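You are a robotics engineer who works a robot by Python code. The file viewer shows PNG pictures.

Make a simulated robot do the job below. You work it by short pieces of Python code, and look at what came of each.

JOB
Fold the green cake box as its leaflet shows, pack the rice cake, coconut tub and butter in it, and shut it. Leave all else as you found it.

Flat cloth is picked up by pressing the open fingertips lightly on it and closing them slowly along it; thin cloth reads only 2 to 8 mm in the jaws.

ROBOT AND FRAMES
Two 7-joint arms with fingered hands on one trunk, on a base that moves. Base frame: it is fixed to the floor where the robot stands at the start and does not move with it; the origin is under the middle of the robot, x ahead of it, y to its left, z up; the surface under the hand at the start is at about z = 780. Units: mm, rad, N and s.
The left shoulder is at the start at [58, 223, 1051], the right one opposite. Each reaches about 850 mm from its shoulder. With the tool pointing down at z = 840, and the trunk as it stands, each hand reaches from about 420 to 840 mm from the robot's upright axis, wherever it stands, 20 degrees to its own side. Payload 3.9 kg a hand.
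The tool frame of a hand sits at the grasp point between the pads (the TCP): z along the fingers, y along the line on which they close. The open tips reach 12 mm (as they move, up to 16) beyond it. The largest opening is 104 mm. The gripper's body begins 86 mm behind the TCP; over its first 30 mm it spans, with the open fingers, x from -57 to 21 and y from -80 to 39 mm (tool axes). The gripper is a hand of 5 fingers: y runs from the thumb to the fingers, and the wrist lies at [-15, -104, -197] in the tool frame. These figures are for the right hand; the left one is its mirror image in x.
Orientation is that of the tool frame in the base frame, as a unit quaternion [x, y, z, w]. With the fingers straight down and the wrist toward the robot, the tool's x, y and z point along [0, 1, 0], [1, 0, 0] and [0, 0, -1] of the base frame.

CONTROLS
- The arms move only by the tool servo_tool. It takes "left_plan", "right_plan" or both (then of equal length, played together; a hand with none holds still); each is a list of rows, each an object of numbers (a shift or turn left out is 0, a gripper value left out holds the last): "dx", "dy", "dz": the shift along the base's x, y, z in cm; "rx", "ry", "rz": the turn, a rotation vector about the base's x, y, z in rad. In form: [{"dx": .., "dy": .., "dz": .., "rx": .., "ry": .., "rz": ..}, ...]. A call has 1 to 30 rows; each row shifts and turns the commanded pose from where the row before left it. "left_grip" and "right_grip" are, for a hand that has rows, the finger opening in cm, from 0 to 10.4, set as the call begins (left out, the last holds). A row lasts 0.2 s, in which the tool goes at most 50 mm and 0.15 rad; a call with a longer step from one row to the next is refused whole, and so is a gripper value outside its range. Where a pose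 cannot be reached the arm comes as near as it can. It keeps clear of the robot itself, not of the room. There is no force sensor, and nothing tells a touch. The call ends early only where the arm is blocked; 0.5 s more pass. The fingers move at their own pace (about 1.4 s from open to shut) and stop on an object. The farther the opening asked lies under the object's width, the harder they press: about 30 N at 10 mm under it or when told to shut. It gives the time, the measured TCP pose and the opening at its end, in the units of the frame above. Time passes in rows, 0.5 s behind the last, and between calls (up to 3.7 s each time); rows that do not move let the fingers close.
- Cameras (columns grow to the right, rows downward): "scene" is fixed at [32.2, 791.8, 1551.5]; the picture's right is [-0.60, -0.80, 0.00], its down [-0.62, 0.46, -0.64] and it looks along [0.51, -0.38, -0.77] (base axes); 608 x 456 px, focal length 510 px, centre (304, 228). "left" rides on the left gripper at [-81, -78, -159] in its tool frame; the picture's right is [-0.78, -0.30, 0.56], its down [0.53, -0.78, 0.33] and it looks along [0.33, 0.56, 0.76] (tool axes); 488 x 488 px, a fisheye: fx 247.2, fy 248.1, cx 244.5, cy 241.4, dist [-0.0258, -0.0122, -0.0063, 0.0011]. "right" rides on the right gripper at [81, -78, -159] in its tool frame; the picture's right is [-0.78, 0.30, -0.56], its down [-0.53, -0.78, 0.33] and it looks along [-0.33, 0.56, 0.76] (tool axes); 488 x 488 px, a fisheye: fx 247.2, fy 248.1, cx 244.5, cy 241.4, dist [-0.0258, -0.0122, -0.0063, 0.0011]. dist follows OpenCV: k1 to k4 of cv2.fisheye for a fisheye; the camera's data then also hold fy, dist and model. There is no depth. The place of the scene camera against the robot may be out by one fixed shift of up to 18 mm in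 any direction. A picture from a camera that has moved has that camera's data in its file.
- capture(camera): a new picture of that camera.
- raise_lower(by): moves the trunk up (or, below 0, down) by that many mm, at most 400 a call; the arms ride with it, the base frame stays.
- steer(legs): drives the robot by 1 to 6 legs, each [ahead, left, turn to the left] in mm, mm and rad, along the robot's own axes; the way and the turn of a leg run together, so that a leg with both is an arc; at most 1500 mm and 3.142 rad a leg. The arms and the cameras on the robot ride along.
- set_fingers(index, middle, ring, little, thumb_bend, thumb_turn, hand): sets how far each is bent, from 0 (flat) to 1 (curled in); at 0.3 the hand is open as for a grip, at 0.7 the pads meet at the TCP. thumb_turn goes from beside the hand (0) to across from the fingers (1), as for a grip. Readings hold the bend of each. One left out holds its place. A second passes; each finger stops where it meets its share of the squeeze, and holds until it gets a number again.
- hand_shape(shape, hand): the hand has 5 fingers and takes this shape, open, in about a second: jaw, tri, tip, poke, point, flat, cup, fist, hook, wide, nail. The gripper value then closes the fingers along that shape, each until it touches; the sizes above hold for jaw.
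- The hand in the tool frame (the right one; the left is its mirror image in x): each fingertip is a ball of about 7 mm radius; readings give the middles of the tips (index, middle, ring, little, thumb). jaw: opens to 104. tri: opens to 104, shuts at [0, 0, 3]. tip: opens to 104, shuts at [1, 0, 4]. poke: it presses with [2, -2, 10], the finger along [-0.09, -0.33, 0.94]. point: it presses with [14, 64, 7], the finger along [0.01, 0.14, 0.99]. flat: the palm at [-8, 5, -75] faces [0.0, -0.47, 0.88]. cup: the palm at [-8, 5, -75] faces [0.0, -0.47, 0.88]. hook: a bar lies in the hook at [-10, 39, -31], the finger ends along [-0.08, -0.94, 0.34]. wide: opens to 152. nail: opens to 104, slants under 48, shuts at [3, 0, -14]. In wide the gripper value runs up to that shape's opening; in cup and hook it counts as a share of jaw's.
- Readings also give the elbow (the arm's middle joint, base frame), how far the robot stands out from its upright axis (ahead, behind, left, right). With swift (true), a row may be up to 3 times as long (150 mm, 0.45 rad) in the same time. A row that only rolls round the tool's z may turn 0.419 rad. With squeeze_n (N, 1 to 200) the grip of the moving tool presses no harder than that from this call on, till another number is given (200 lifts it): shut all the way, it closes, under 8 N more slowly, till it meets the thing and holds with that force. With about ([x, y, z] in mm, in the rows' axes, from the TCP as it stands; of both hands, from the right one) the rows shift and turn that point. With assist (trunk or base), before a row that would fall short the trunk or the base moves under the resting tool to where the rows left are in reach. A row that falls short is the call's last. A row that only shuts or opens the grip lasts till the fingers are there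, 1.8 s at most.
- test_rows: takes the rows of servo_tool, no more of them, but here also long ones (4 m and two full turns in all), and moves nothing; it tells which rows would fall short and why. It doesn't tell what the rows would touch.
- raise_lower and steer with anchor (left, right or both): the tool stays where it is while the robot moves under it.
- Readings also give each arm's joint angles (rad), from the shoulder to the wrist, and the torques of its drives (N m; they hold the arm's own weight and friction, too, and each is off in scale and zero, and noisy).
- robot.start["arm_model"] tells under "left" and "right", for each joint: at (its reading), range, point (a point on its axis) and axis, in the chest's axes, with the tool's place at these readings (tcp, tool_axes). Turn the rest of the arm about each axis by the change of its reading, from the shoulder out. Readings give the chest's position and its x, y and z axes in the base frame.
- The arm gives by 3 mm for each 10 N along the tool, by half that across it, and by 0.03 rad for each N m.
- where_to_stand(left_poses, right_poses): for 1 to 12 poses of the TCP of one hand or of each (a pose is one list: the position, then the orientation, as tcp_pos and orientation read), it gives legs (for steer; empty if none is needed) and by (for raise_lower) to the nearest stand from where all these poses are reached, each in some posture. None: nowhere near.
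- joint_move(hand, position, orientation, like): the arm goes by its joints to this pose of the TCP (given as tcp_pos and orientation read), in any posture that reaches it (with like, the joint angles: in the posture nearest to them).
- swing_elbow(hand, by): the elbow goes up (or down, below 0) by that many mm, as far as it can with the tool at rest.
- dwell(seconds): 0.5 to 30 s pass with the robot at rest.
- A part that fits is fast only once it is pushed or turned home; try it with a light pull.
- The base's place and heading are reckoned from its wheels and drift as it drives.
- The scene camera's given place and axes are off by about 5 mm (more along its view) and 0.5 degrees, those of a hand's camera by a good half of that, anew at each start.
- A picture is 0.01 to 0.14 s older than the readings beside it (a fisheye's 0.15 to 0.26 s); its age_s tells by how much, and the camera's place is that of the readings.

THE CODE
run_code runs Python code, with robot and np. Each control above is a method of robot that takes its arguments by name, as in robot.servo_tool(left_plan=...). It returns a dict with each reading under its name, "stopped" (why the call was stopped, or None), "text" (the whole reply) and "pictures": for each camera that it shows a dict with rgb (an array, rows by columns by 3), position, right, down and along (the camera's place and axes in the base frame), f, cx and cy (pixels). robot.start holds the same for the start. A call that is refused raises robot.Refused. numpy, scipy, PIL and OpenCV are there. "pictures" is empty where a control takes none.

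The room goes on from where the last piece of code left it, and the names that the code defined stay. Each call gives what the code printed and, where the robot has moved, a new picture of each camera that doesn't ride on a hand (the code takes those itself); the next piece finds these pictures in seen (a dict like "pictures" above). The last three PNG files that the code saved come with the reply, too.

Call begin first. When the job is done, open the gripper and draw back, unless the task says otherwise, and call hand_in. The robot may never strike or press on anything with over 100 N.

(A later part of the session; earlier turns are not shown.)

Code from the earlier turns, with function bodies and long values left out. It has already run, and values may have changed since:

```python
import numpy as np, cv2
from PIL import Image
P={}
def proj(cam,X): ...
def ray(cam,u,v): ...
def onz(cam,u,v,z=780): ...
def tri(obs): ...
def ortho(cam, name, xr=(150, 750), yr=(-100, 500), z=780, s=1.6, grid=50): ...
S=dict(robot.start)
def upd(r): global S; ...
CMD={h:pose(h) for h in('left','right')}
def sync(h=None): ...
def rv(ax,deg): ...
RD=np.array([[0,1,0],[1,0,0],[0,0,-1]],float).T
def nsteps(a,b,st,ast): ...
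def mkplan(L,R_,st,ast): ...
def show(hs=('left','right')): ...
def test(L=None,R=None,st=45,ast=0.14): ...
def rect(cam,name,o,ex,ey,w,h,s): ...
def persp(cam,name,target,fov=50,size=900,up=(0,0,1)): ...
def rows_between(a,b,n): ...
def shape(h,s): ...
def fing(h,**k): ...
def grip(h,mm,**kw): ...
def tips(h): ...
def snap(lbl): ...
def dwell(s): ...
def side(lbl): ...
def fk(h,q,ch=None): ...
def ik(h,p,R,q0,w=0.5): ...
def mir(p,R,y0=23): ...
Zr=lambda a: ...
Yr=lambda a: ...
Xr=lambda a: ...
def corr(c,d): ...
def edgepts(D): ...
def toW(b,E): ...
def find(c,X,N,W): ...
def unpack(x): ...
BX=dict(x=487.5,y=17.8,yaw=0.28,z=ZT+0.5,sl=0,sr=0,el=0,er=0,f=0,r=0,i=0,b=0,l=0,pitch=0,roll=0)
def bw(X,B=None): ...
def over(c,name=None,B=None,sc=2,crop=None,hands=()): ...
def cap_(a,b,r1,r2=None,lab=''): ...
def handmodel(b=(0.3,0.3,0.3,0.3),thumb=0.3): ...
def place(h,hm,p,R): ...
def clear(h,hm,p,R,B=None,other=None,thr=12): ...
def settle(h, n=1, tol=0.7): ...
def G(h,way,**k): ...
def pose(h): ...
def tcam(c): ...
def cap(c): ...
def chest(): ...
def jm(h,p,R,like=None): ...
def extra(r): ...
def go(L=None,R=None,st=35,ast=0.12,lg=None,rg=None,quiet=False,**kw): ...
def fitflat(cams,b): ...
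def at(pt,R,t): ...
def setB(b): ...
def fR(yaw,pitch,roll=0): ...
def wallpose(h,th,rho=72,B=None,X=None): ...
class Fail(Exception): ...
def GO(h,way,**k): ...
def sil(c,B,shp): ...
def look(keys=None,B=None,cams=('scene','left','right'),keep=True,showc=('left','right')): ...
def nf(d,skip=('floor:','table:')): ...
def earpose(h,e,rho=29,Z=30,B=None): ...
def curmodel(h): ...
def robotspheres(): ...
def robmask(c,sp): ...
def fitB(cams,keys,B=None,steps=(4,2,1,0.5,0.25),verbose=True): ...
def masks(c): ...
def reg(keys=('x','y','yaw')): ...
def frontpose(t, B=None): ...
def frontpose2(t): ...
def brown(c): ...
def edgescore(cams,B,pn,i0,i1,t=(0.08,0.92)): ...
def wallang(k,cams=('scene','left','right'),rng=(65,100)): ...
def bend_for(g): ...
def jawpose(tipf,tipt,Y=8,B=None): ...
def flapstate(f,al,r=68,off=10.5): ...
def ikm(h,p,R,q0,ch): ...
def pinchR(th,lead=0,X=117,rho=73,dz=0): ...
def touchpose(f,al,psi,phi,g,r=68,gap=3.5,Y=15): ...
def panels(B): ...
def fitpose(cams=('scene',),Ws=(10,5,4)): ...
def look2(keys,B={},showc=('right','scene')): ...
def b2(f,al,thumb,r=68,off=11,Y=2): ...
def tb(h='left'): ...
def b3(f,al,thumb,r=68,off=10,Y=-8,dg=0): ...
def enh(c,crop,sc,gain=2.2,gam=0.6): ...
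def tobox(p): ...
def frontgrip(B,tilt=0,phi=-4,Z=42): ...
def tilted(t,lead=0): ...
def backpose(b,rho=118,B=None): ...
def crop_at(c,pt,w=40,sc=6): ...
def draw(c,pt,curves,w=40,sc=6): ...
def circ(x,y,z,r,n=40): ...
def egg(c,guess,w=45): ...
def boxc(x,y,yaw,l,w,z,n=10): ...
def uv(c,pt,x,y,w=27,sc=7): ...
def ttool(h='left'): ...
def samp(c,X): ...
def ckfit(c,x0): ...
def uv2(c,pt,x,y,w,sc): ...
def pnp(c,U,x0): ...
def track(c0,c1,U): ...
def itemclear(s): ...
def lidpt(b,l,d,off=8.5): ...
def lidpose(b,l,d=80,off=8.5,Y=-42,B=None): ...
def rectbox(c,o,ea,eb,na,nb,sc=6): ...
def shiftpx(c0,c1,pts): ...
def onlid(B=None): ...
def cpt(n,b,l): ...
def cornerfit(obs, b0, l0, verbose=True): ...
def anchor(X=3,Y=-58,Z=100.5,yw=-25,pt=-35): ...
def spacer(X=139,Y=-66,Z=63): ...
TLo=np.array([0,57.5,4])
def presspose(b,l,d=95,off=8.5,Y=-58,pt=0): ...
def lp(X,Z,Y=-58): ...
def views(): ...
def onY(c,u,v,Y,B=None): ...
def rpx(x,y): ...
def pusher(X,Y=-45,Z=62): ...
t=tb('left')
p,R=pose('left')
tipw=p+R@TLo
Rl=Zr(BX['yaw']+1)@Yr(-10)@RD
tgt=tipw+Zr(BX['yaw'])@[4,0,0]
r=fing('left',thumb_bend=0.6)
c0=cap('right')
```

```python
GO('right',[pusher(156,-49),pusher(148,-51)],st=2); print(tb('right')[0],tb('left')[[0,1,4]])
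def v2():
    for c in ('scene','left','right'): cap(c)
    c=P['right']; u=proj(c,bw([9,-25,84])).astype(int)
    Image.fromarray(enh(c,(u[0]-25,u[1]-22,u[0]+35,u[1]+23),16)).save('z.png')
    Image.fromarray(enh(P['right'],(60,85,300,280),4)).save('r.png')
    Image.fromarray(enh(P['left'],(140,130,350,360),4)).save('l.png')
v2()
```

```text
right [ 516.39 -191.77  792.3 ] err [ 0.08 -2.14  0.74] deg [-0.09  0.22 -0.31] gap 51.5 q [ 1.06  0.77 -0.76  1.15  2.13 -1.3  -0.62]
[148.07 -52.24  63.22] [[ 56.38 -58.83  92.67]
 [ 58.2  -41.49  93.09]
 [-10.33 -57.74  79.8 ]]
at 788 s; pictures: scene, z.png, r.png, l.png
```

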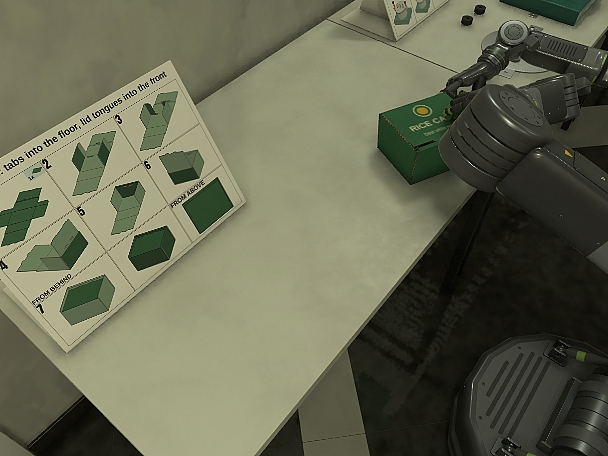

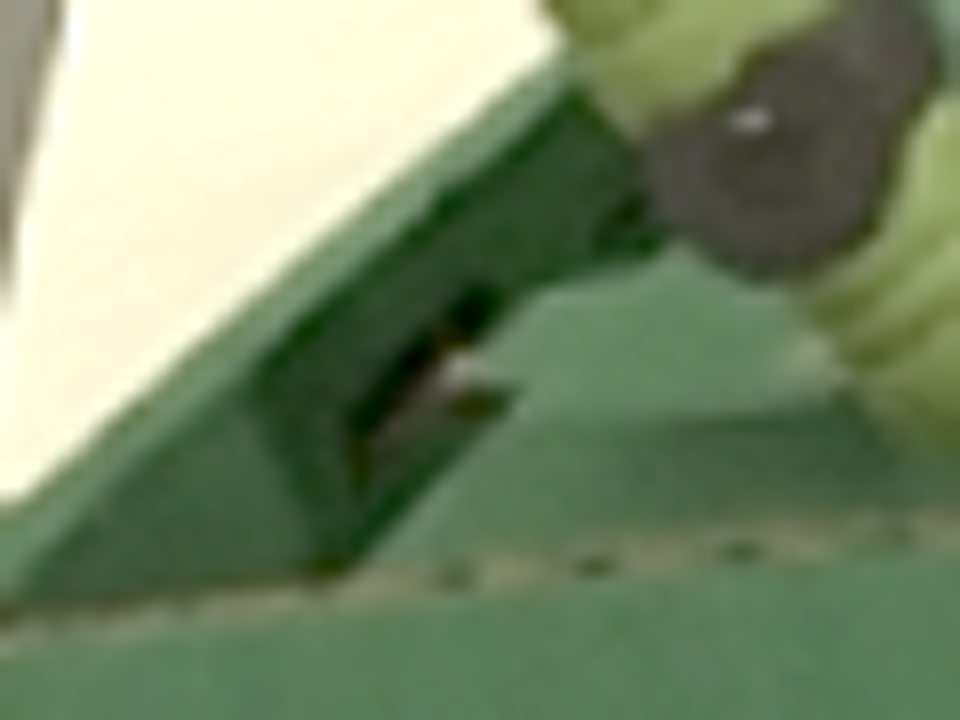

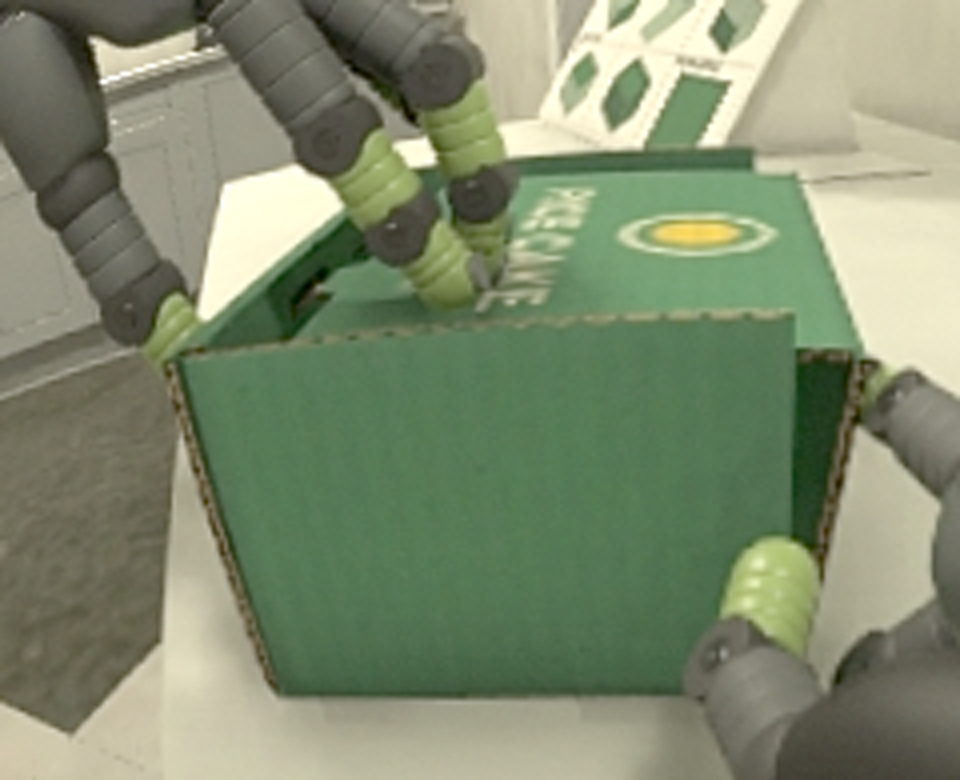

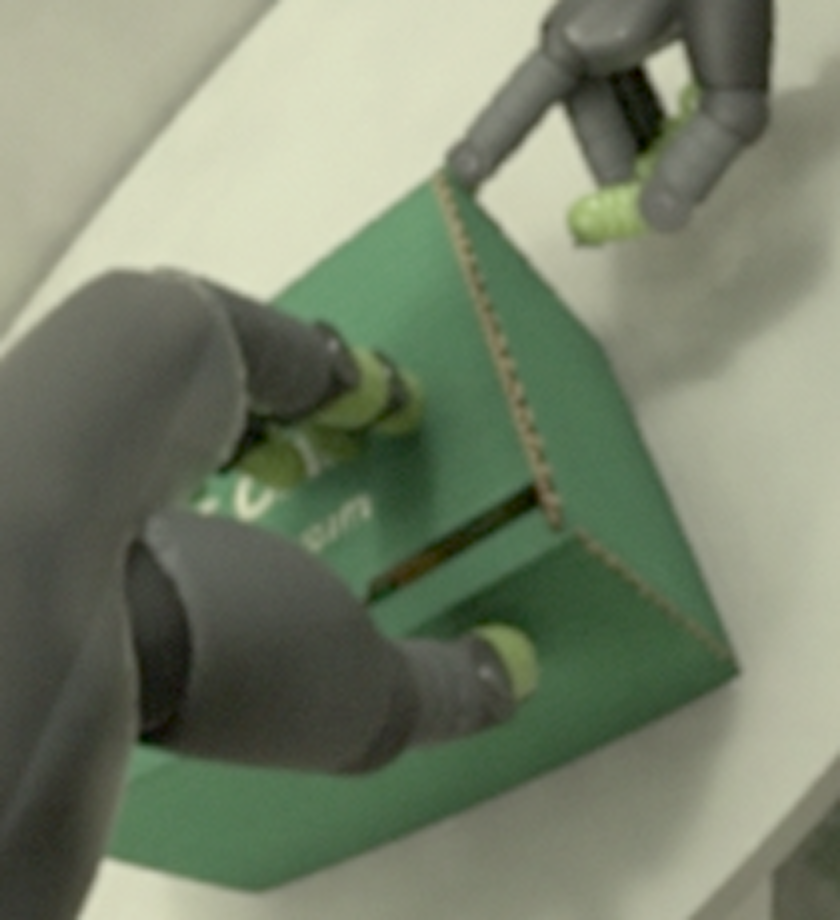

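```python
c=P['right']; u=proj(c,bw([9,-25,84])).astype(int)
def zpx(x,y): return (u[0]-25+(x+.5)/16-.5,u[1]-22+(y+.5)/16-.5)
for n,xy,Y in (('tongue tip near',(452,368),-33),('tongue tip far',(535,298),-17),('root near',(522,393),-36.5),('slot near top',(345,440),-38),('slot near bot',(362,490),-38),('slot far top',(487,288),-12)):
    print(n,onY(c,*zpx(*xy),Y))
def rp4(x,y): return (60+(x+.5)/4-.5,85+(y+.5)/4-.5)
print(onY(c,*rp4(188,356),-86.5),onY(c,*rp4(795,316),-86.5),'crease top',onY(c,*rp4(862,352),-81.7))
```

```text
tongue tip near [ 15.31 -33.    86.34]
tongue tip far [ 15.19 -17.    85.62]
root near [ 21.28 -36.5   85.21]
slot near top [  9.29 -38.    84.05]
slot near bot [  9.81 -38.    80.58]
slot far top [  9.71 -12.    85.33]
[  6.31 -86.5   92.11] [129.16 -86.5   91.73] crease top [142.77 -81.7   82.55]
at 788 s; pictures: none, as the robot has not moved
```

```python
sync('left'); p,R=pose('left')
GO('left',[(p+[0,0,-1.3],R)],st=2); print(tb('left')[[0,1,4]])
GO('right',[pusher(141,-52)],st=1.5); print(tb('right')[0],tb('left')[[0,1,4]])
v2()
```

```text
left [447.4  -74.01 867.4 ] err [-0.02 -0.1   0.8 ] deg [0. 0. 0.] gap 52.7 q [ 2.12  0.16 -1.92  1.93  0.92 -1.08  1.65]
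[[ 56.4  -58.93  92.17]
 [ 58.22 -41.59  92.59]
 [-10.31 -57.83  79.3 ]]
right [ 509.88 -188.51  791.1 ] err [ 0.35 -0.87 -0.46] deg [-0.09  0.22 -0.31] gap 54.1 q [ 1.04  0.79 -0.76  1.19  2.13 -1.28 -0.6 ]
[144.51 -51.15  65.29] [[ 56.4  -58.93  92.07]
 [ 58.22 -41.59  92.49]
 [-10.31 -57.83  79.2 ]]
at 791 s; pictures: scene, z.png, r.png, l.png
```

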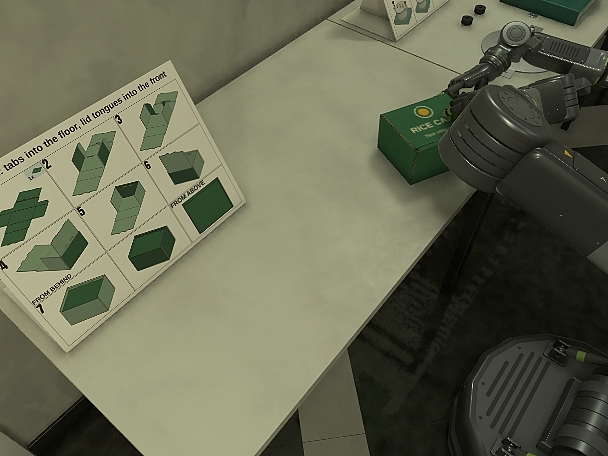

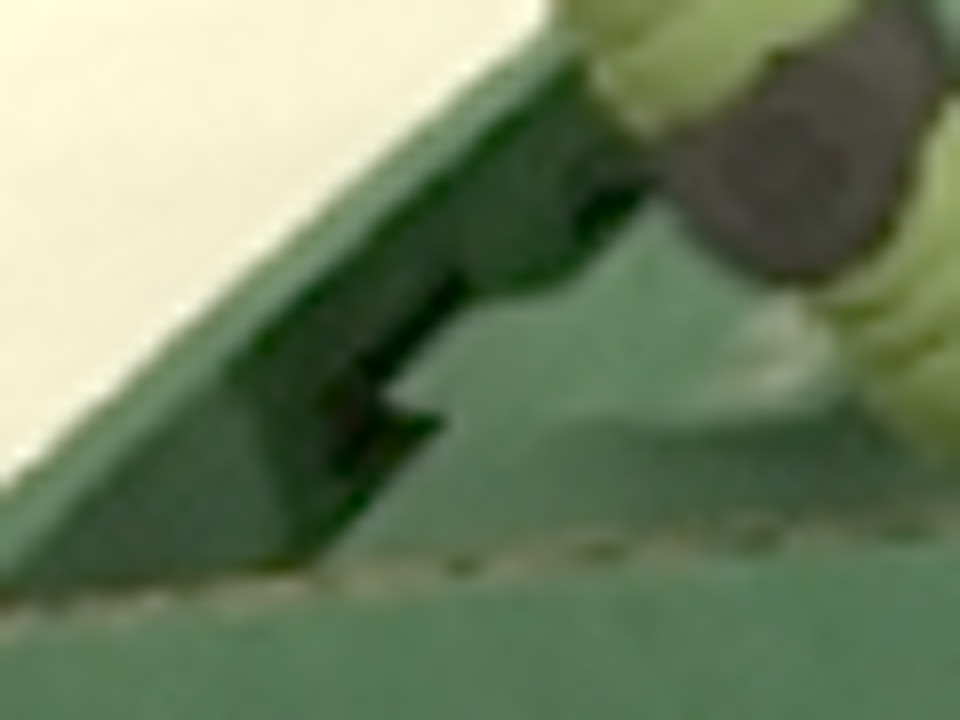

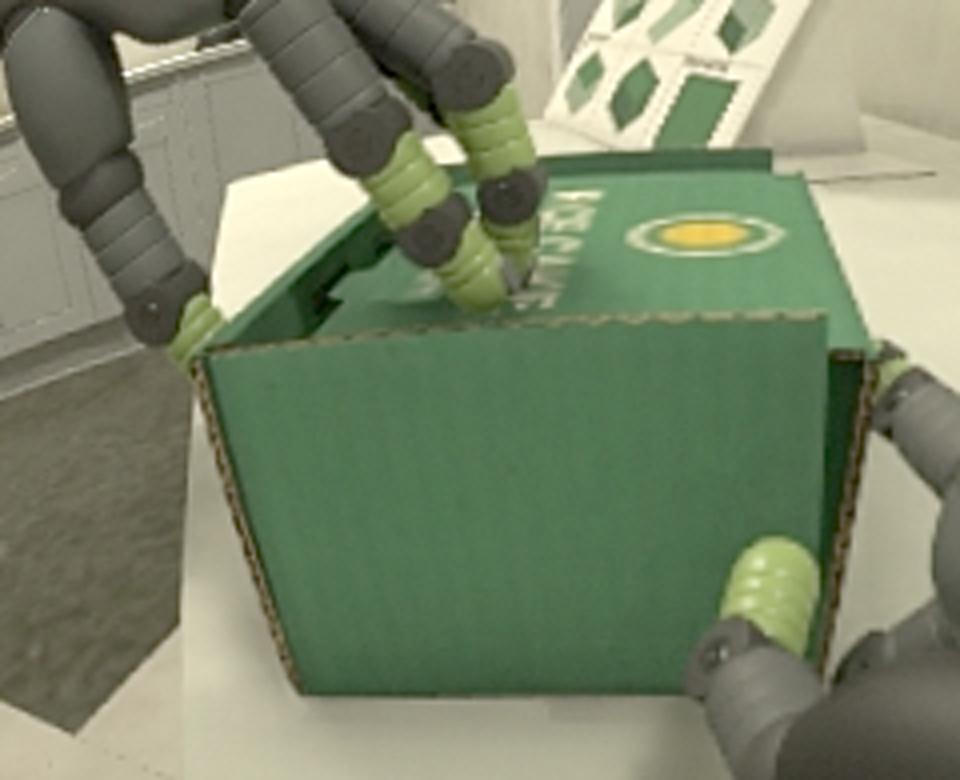

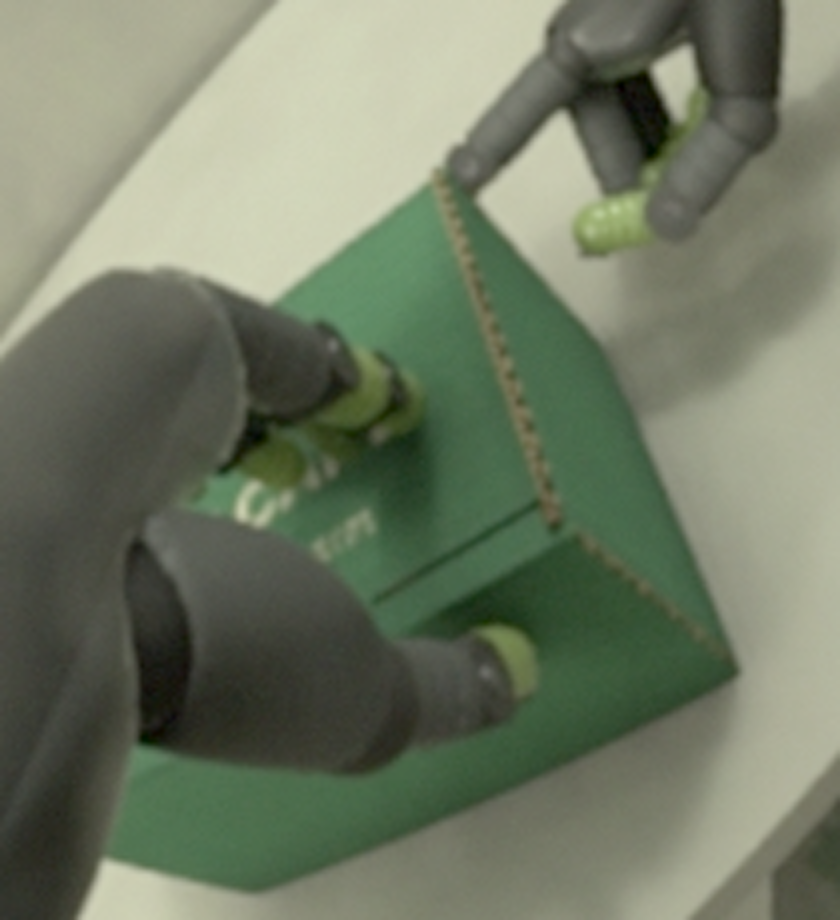

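```python
GO('right',[pusher(134,-52)],st=1.2); print(tb('right')[0],tb('left')[[0,1,4]])
v2()
```

```text
right [ 503.67 -186.15  792.1 ] err [ 0.51 -1.41  0.54] deg [-0.02  0.2  -0.45] gap 53.7 q [ 1.02  0.8  -0.75  1.23  2.13 -1.26 -0.59]
[137.21 -52.31  66.03] [[ 56.12 -58.99  91.91]
 [ 57.94 -41.65  92.33]
 [-11.68 -59.11  79.04]]
at 793 s; pictures: scene, z.png, r.png, l.png
```

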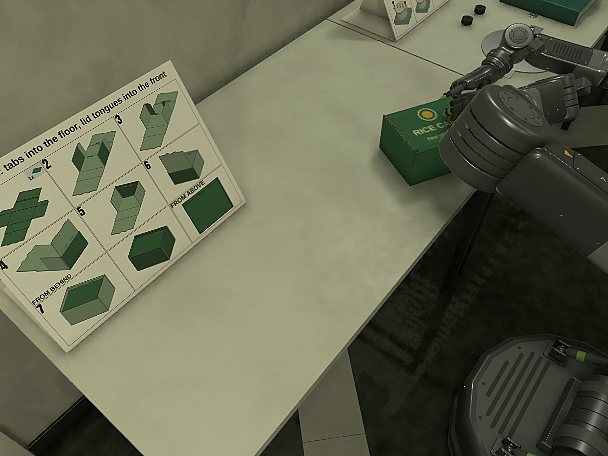

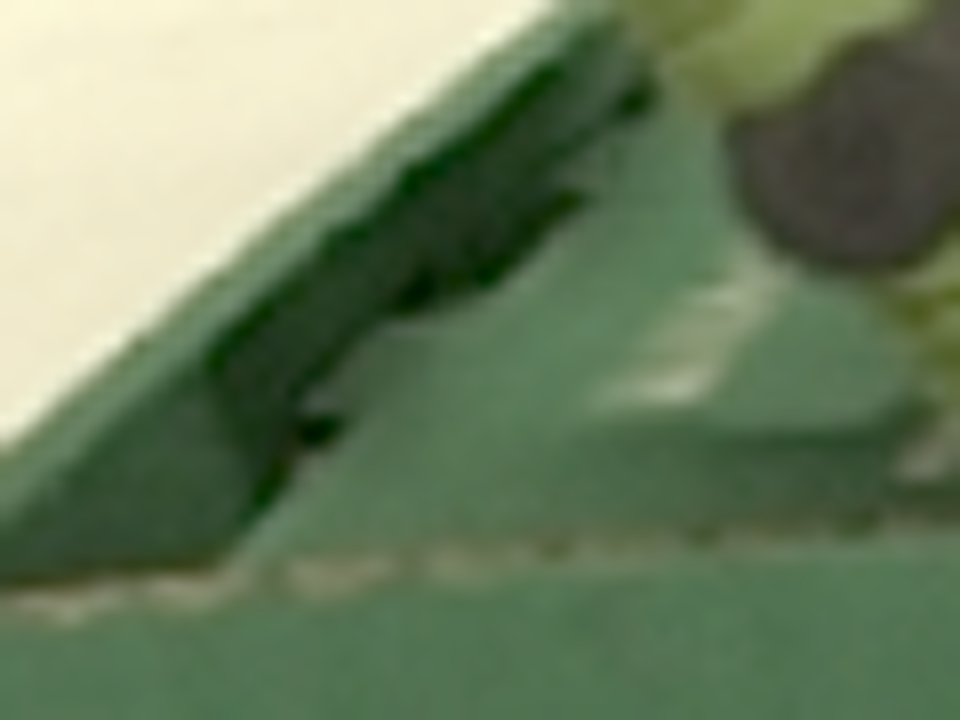

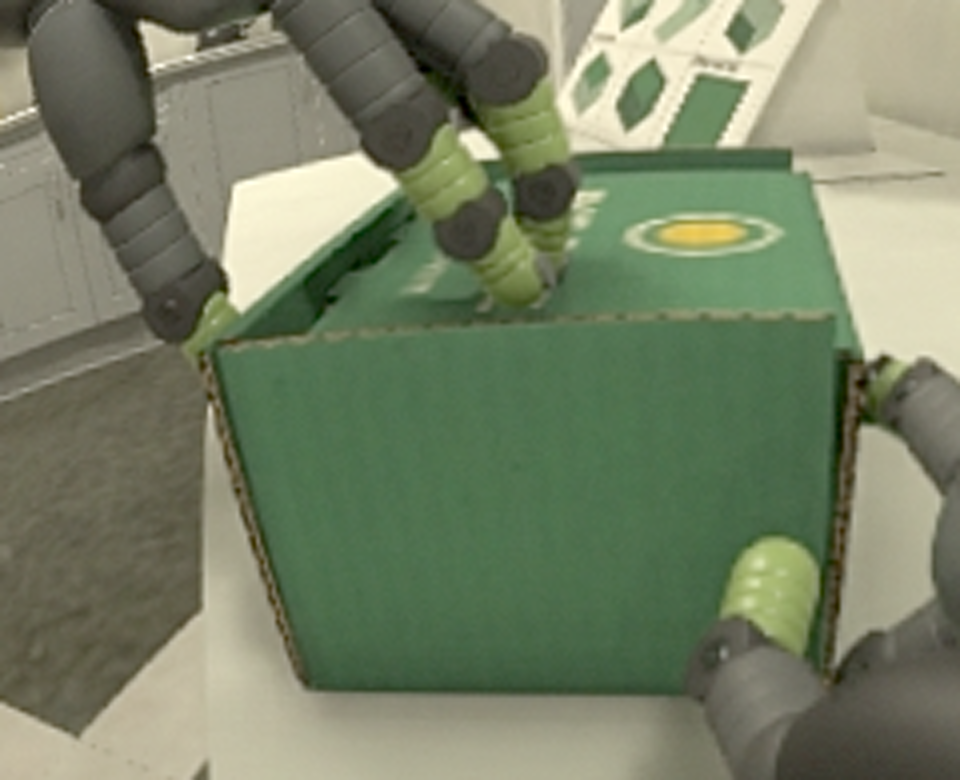

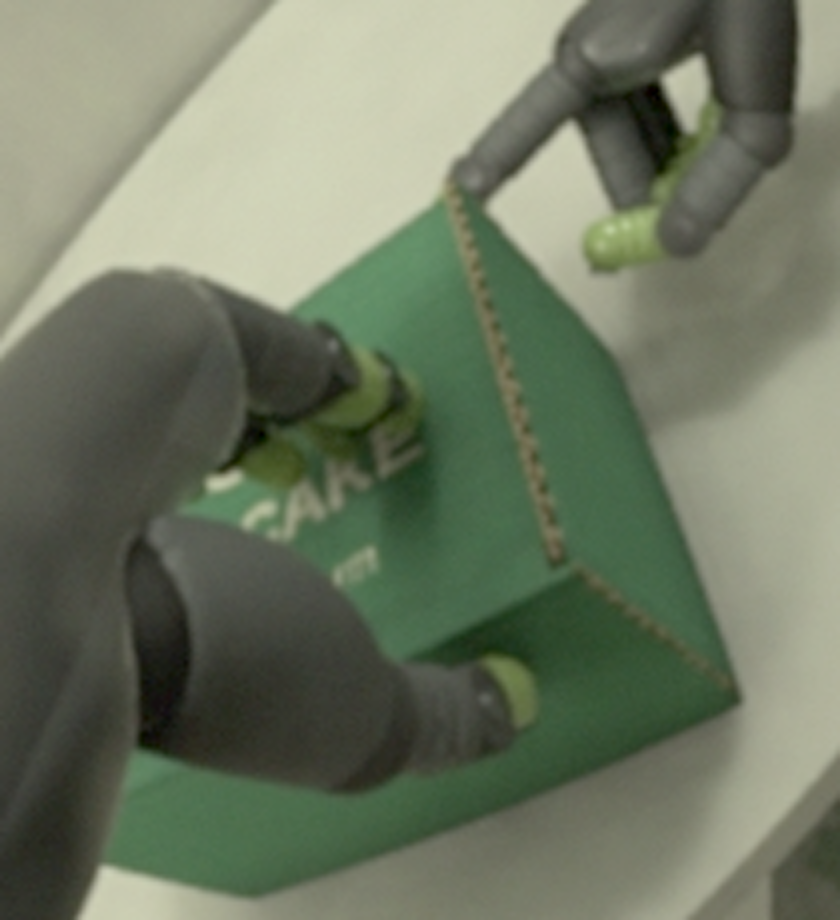

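```python
GO('right',[pusher(127,-52)],st=1.2); print(tb('right')[0],tb('left')[[0,1,4]],S['left_bend'])
v2()
```

```text
right [ 499.25 -185.67  793.3 ] err [ 2.46 -3.83  1.74] deg [ 0.3   0.07 -0.97] gap 51.1 q [ 1.01  0.82 -0.74  1.26  2.13 -1.24 -0.57]
[128.77 -54.75  63.51] [[ 56.67 -61.07  90.81]
 [ 58.54 -43.74  91.23]
 [-16.05 -55.79  77.1 ]] [0.32, 0.31, 0.31, 0.32, 0.68, 1.0]
at 795 s; pictures: scene, z.png, r.png, l.png
```

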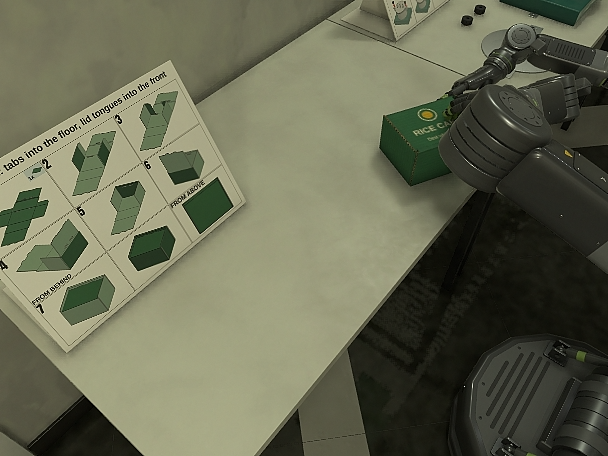

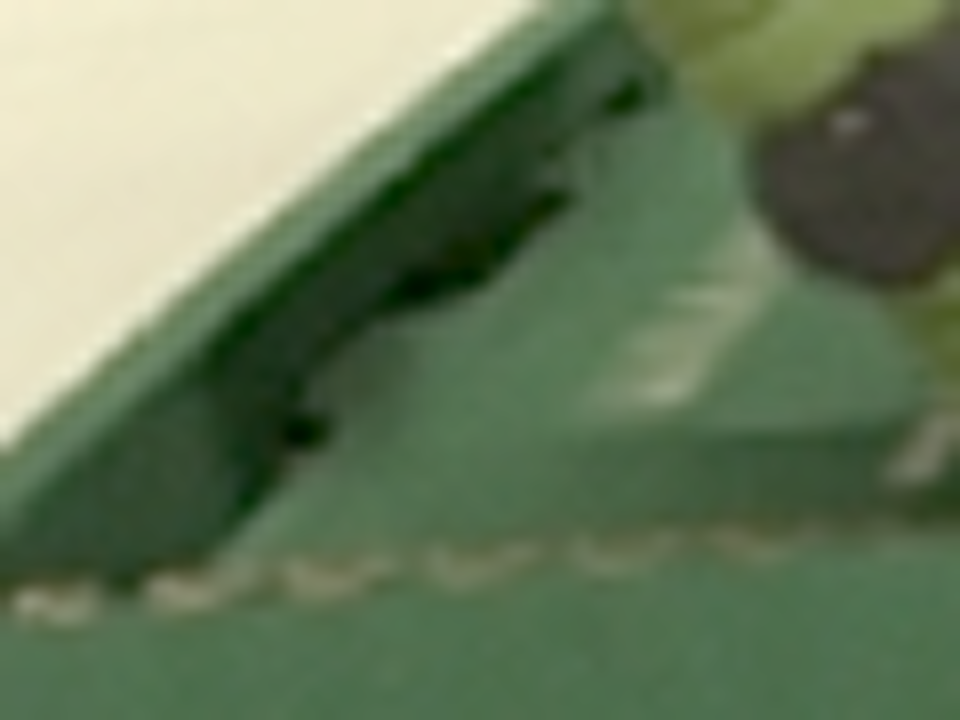

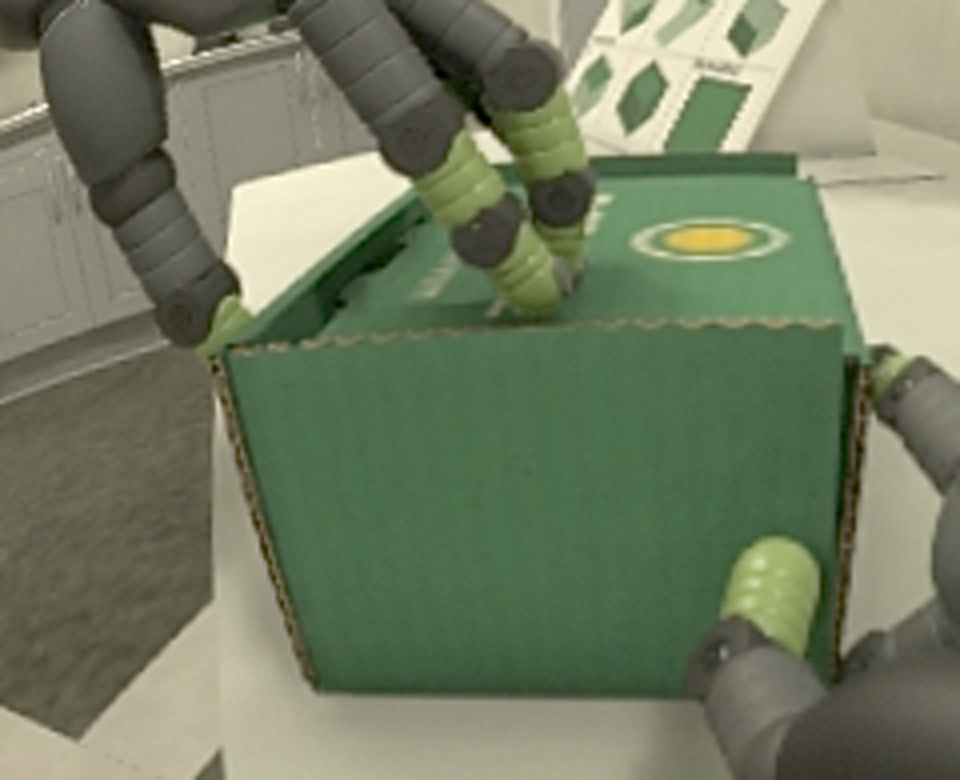

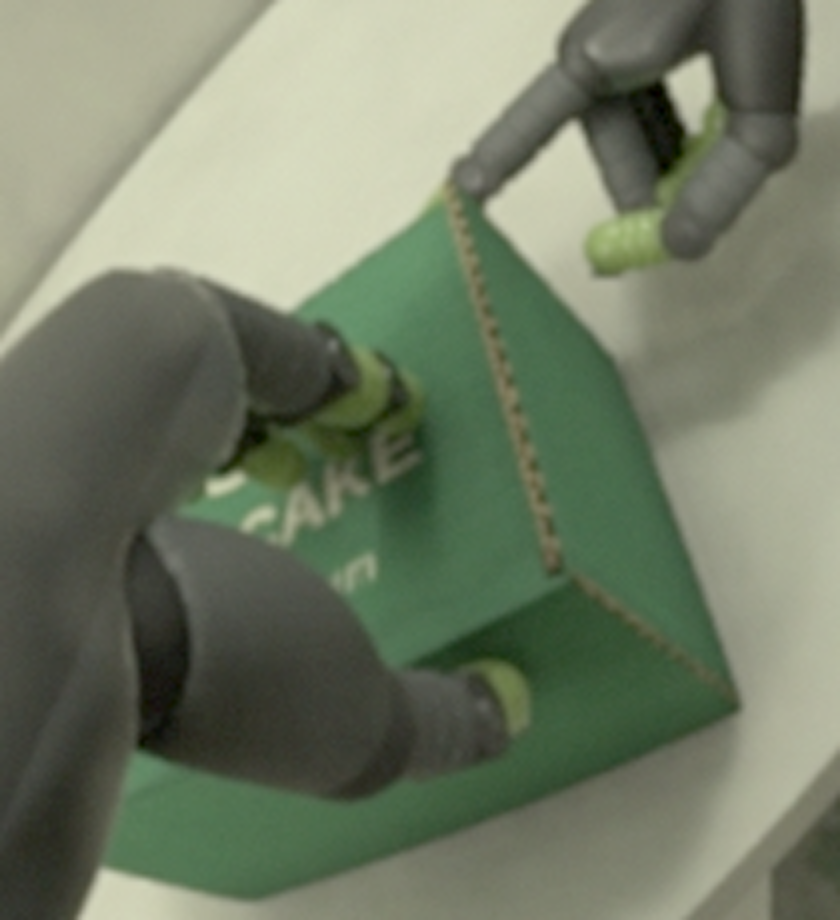

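```python
c0=P['right']
p,R=CMD['left']
GO('left',[(p+[0,0,1.5],R)],st=2,squeeze_n=25)
fing('left',thumb_bend=0.76); dwell(1.5); show(); print(tb('right')[0],tb('left')[[0,1,4]],S['left_bend'],S['right_bend'],S['right_joint torques'])
v2()
```

```text
left [447.2  -73.96 869.5 ] err [-0.22 -0.05  1.4 ] deg [ 0.05  0.15 -0.  ] gap 59.1 q [ 2.12  0.16 -1.92  1.93  0.93 -1.08  1.65]
left [445.12 -75.71 868.5 ] err [-2.3 -1.8  0.4] deg [ 0.03 -0.02 -0.41] gap 49.5 q [ 2.12  0.17 -1.92  1.93  0.93 -1.08  1.65]
right [ 500.83 -186.78  793.3 ] err [ 4.04 -4.94  1.74] deg [ 0.46  0.53 -1.5 ] gap 52.4 q [ 1.    0.82 -0.74  1.26  2.13 -1.24 -0.56]
[135.82 -54.92  65.79] [[ 55.22 -60.62  93.62]
 [ 57.24 -43.7   94.77]
 [ -8.63 -59.51  81.87]] [0.32, 0.31, 0.31, 0.32, 0.74, 0.99] [0.0, 1.0, 1.0, 1.0, 0.98, 0.87] [17.72, 3.32, 2.96, 6.53, 1.55, -2.27, -0.37]
at 798 s; pictures: scene, z.png, r.png, l.png
```

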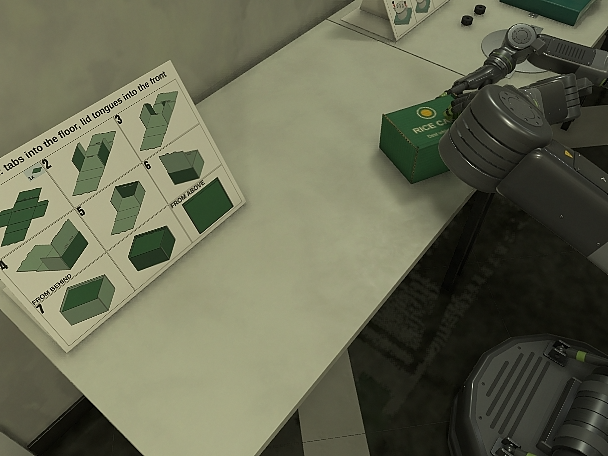

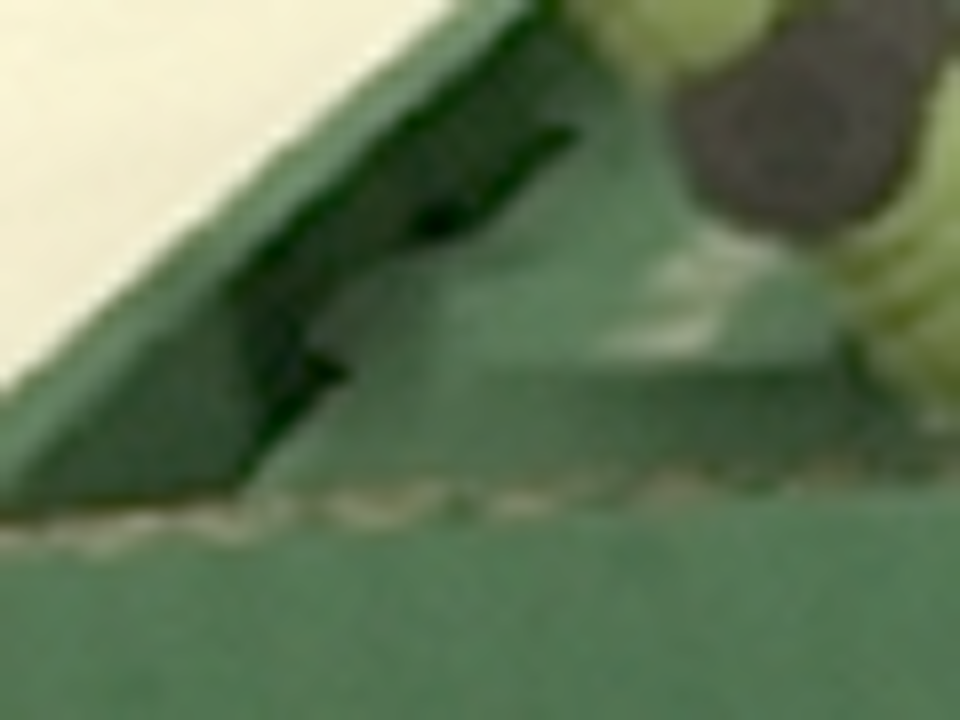

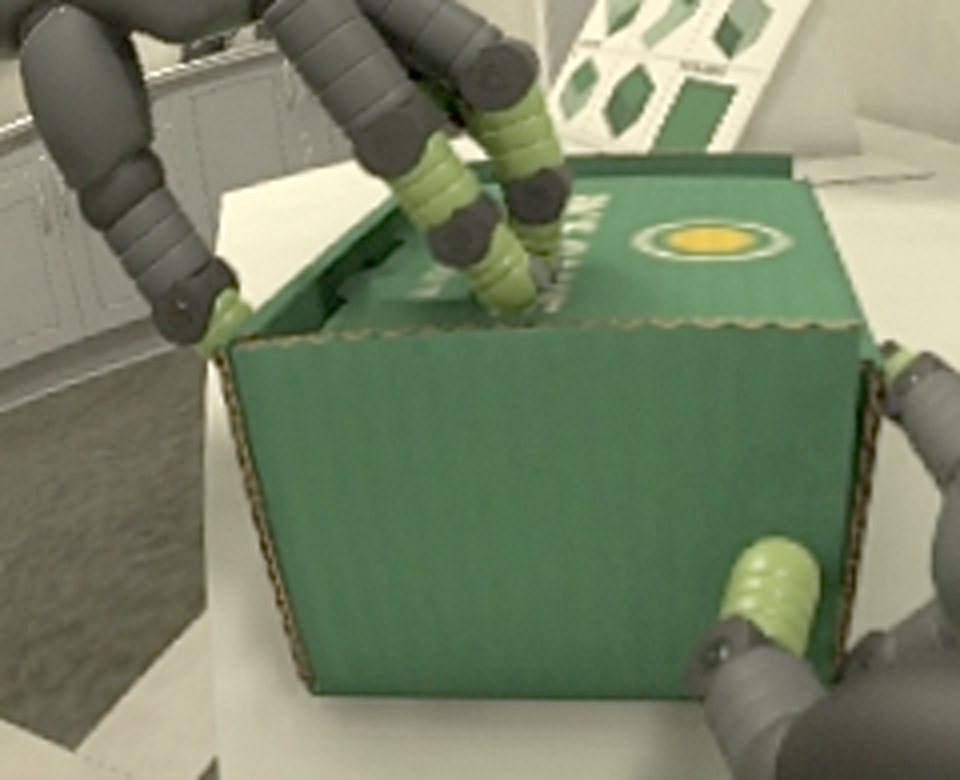

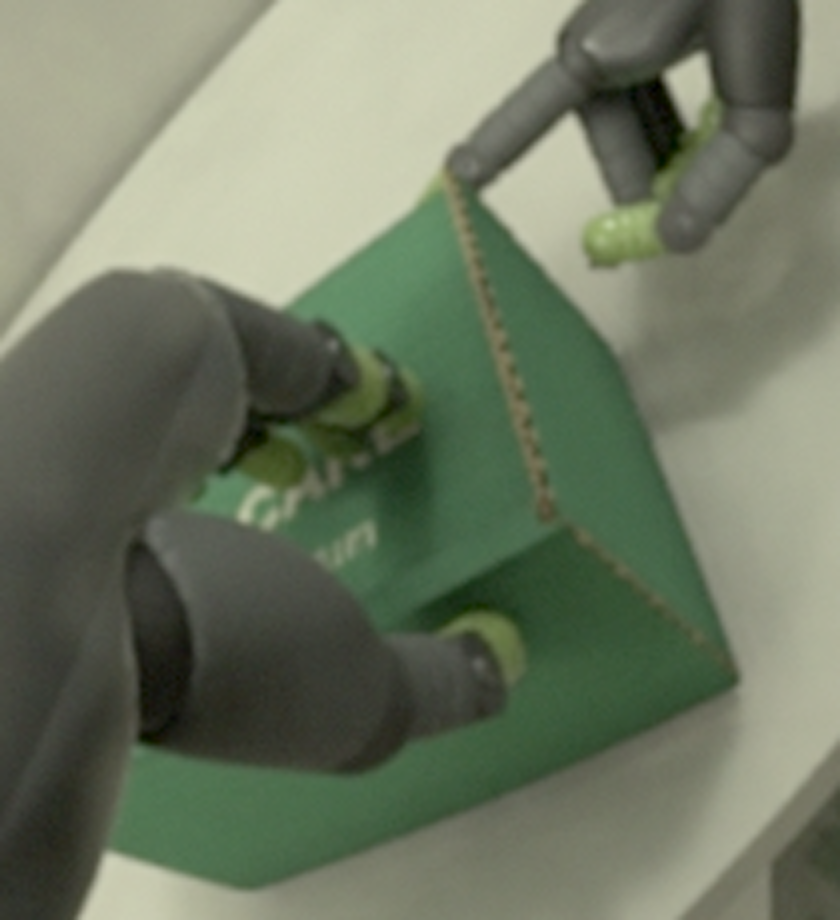

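```python
fing('left',thumb_bend=0.70); 
GO('right',[pusher(136,-52)],st=2); dwell(0.5)
v2(); za=np.array(Image.open('z.png')); ra=np.array(Image.open('r.png'))
GO('right',[pusher(148,-52)],st=2); dwell(1.5); print(tb('right')[0],tb('left')[[0,1,4]])
v2(); zb_=np.array(Image.open('z.png'))
Image.fromarray(np.hstack([za[::2,::2],zb_[::2,::2]])).save('z.png')
```

```text
right [ 505.29 -186.24  793.3 ] err [ 0.32 -0.67  1.74] deg [-0.03 -0.06  0.21] gap 50.9 q [ 1.03  0.79 -0.75  1.22  2.12 -1.28 -0.6 ]
right [ 517.24 -192.09  791.5 ] err [ 1.34 -1.54 -0.06] deg [ 0.01 -0.05 -0.03] gap 50.9 q [ 1.06  0.76 -0.75  1.14  2.12 -1.31 -0.62]
[148.29 -53.33  62.27] [[ 55.67 -59.76  93.81]
 [ 59.07 -42.    94.58]
 [-30.74 -56.23  75.49]]
at 804 s; pictures: scene, r.png, l.png, z.png
```

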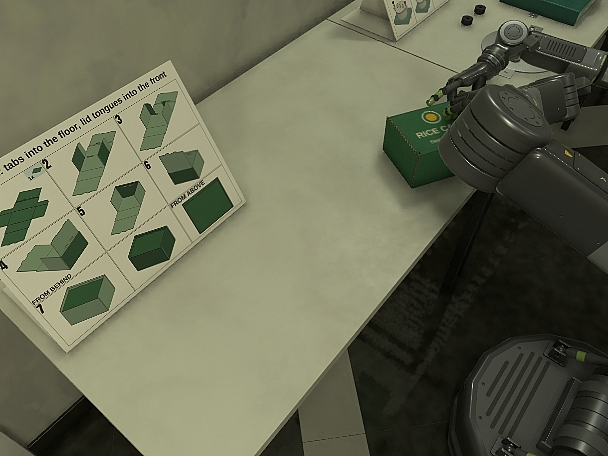

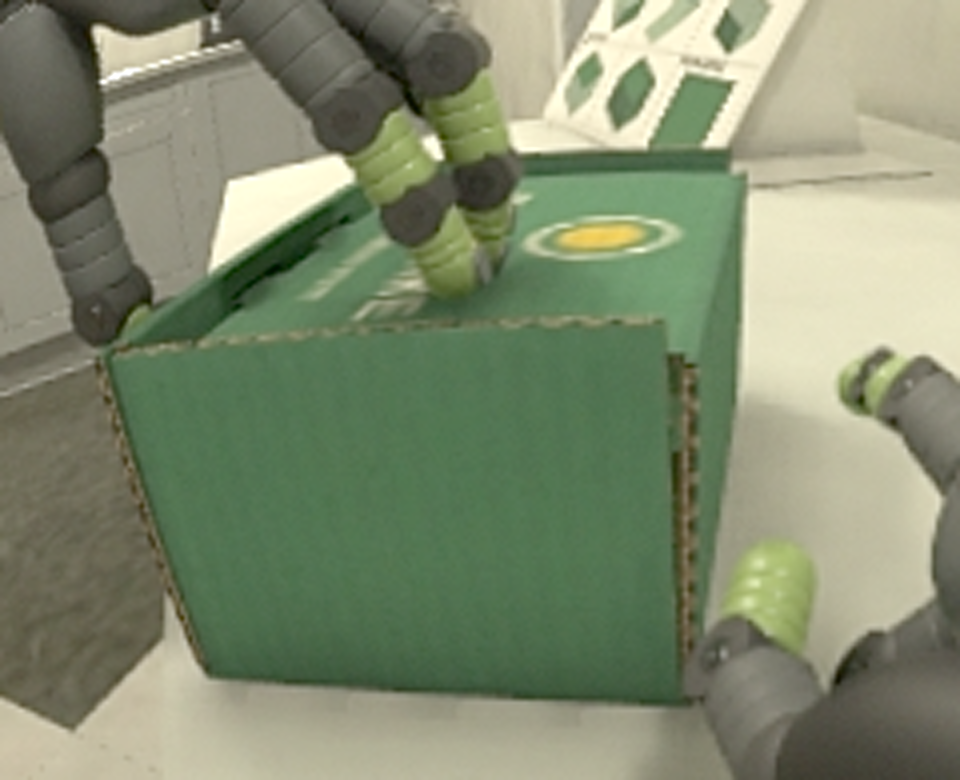

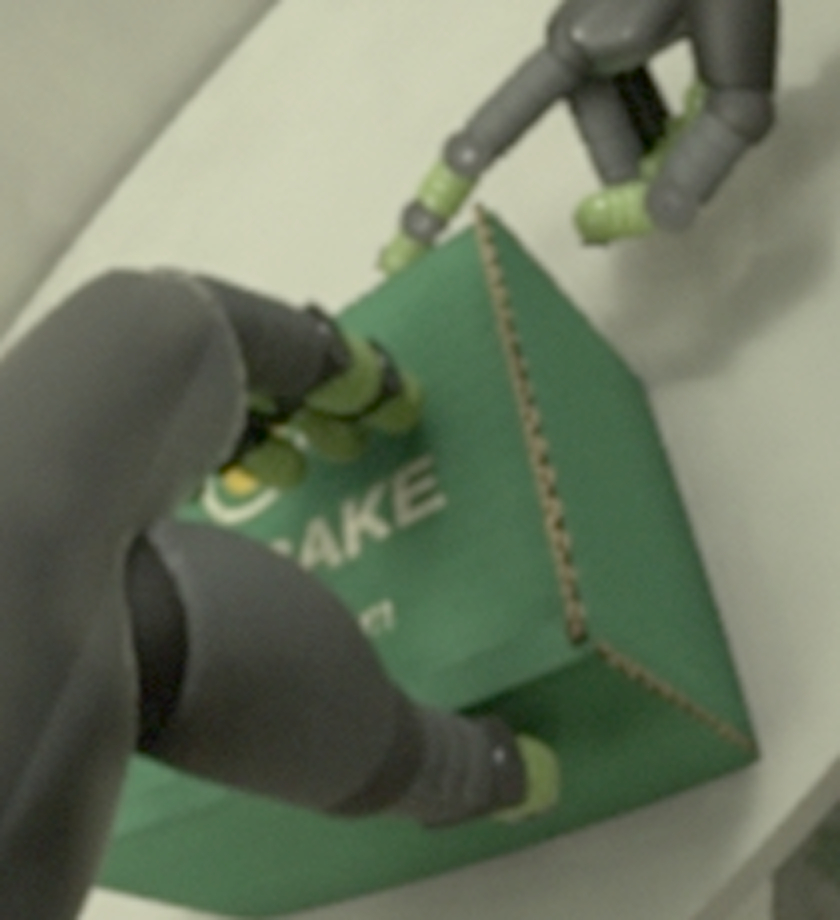

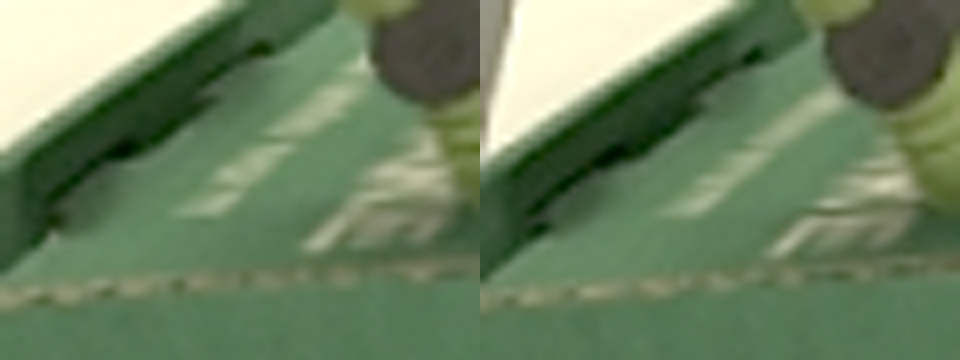

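```python
fing('left',thumb_bend=0.35); dwell(1.0)
sync('left'); p,R=pose('left')
GO('left',[(p+[0,0,8],R)],st=2); dwell(1.0)
c1=cap('right')
GO('left',[(p+[0,0,60],R)],st=15); dwell(3.0)
B4=look(['x','y','yaw'],B=dict(x=452,y=-20,yaw=-29,b=88,l=92),showc=()); 
v2(); over(P['left'],'l.png')
```

```text
left [446.87 -74.91 877.6 ] err [-0.53  0.34  1.2 ] deg [0. 0. 0.] gap 94.2 q [ 2.14  0.17 -1.92  1.93  0.95 -1.07  1.64]
left [447.57 -74.98 929.5 ] err [0.17 0.27 1.1 ] deg [0. 0. 0.] gap 94.2 q [ 2.22  0.19 -1.85  1.9   1.09 -1.08  1.54]
fit 26196 19176 {'x': 457.0, 'y': -15.0, 'yaw': -29.0}
at 813 s; pictures: scene, z.png, r.png, l.png
```

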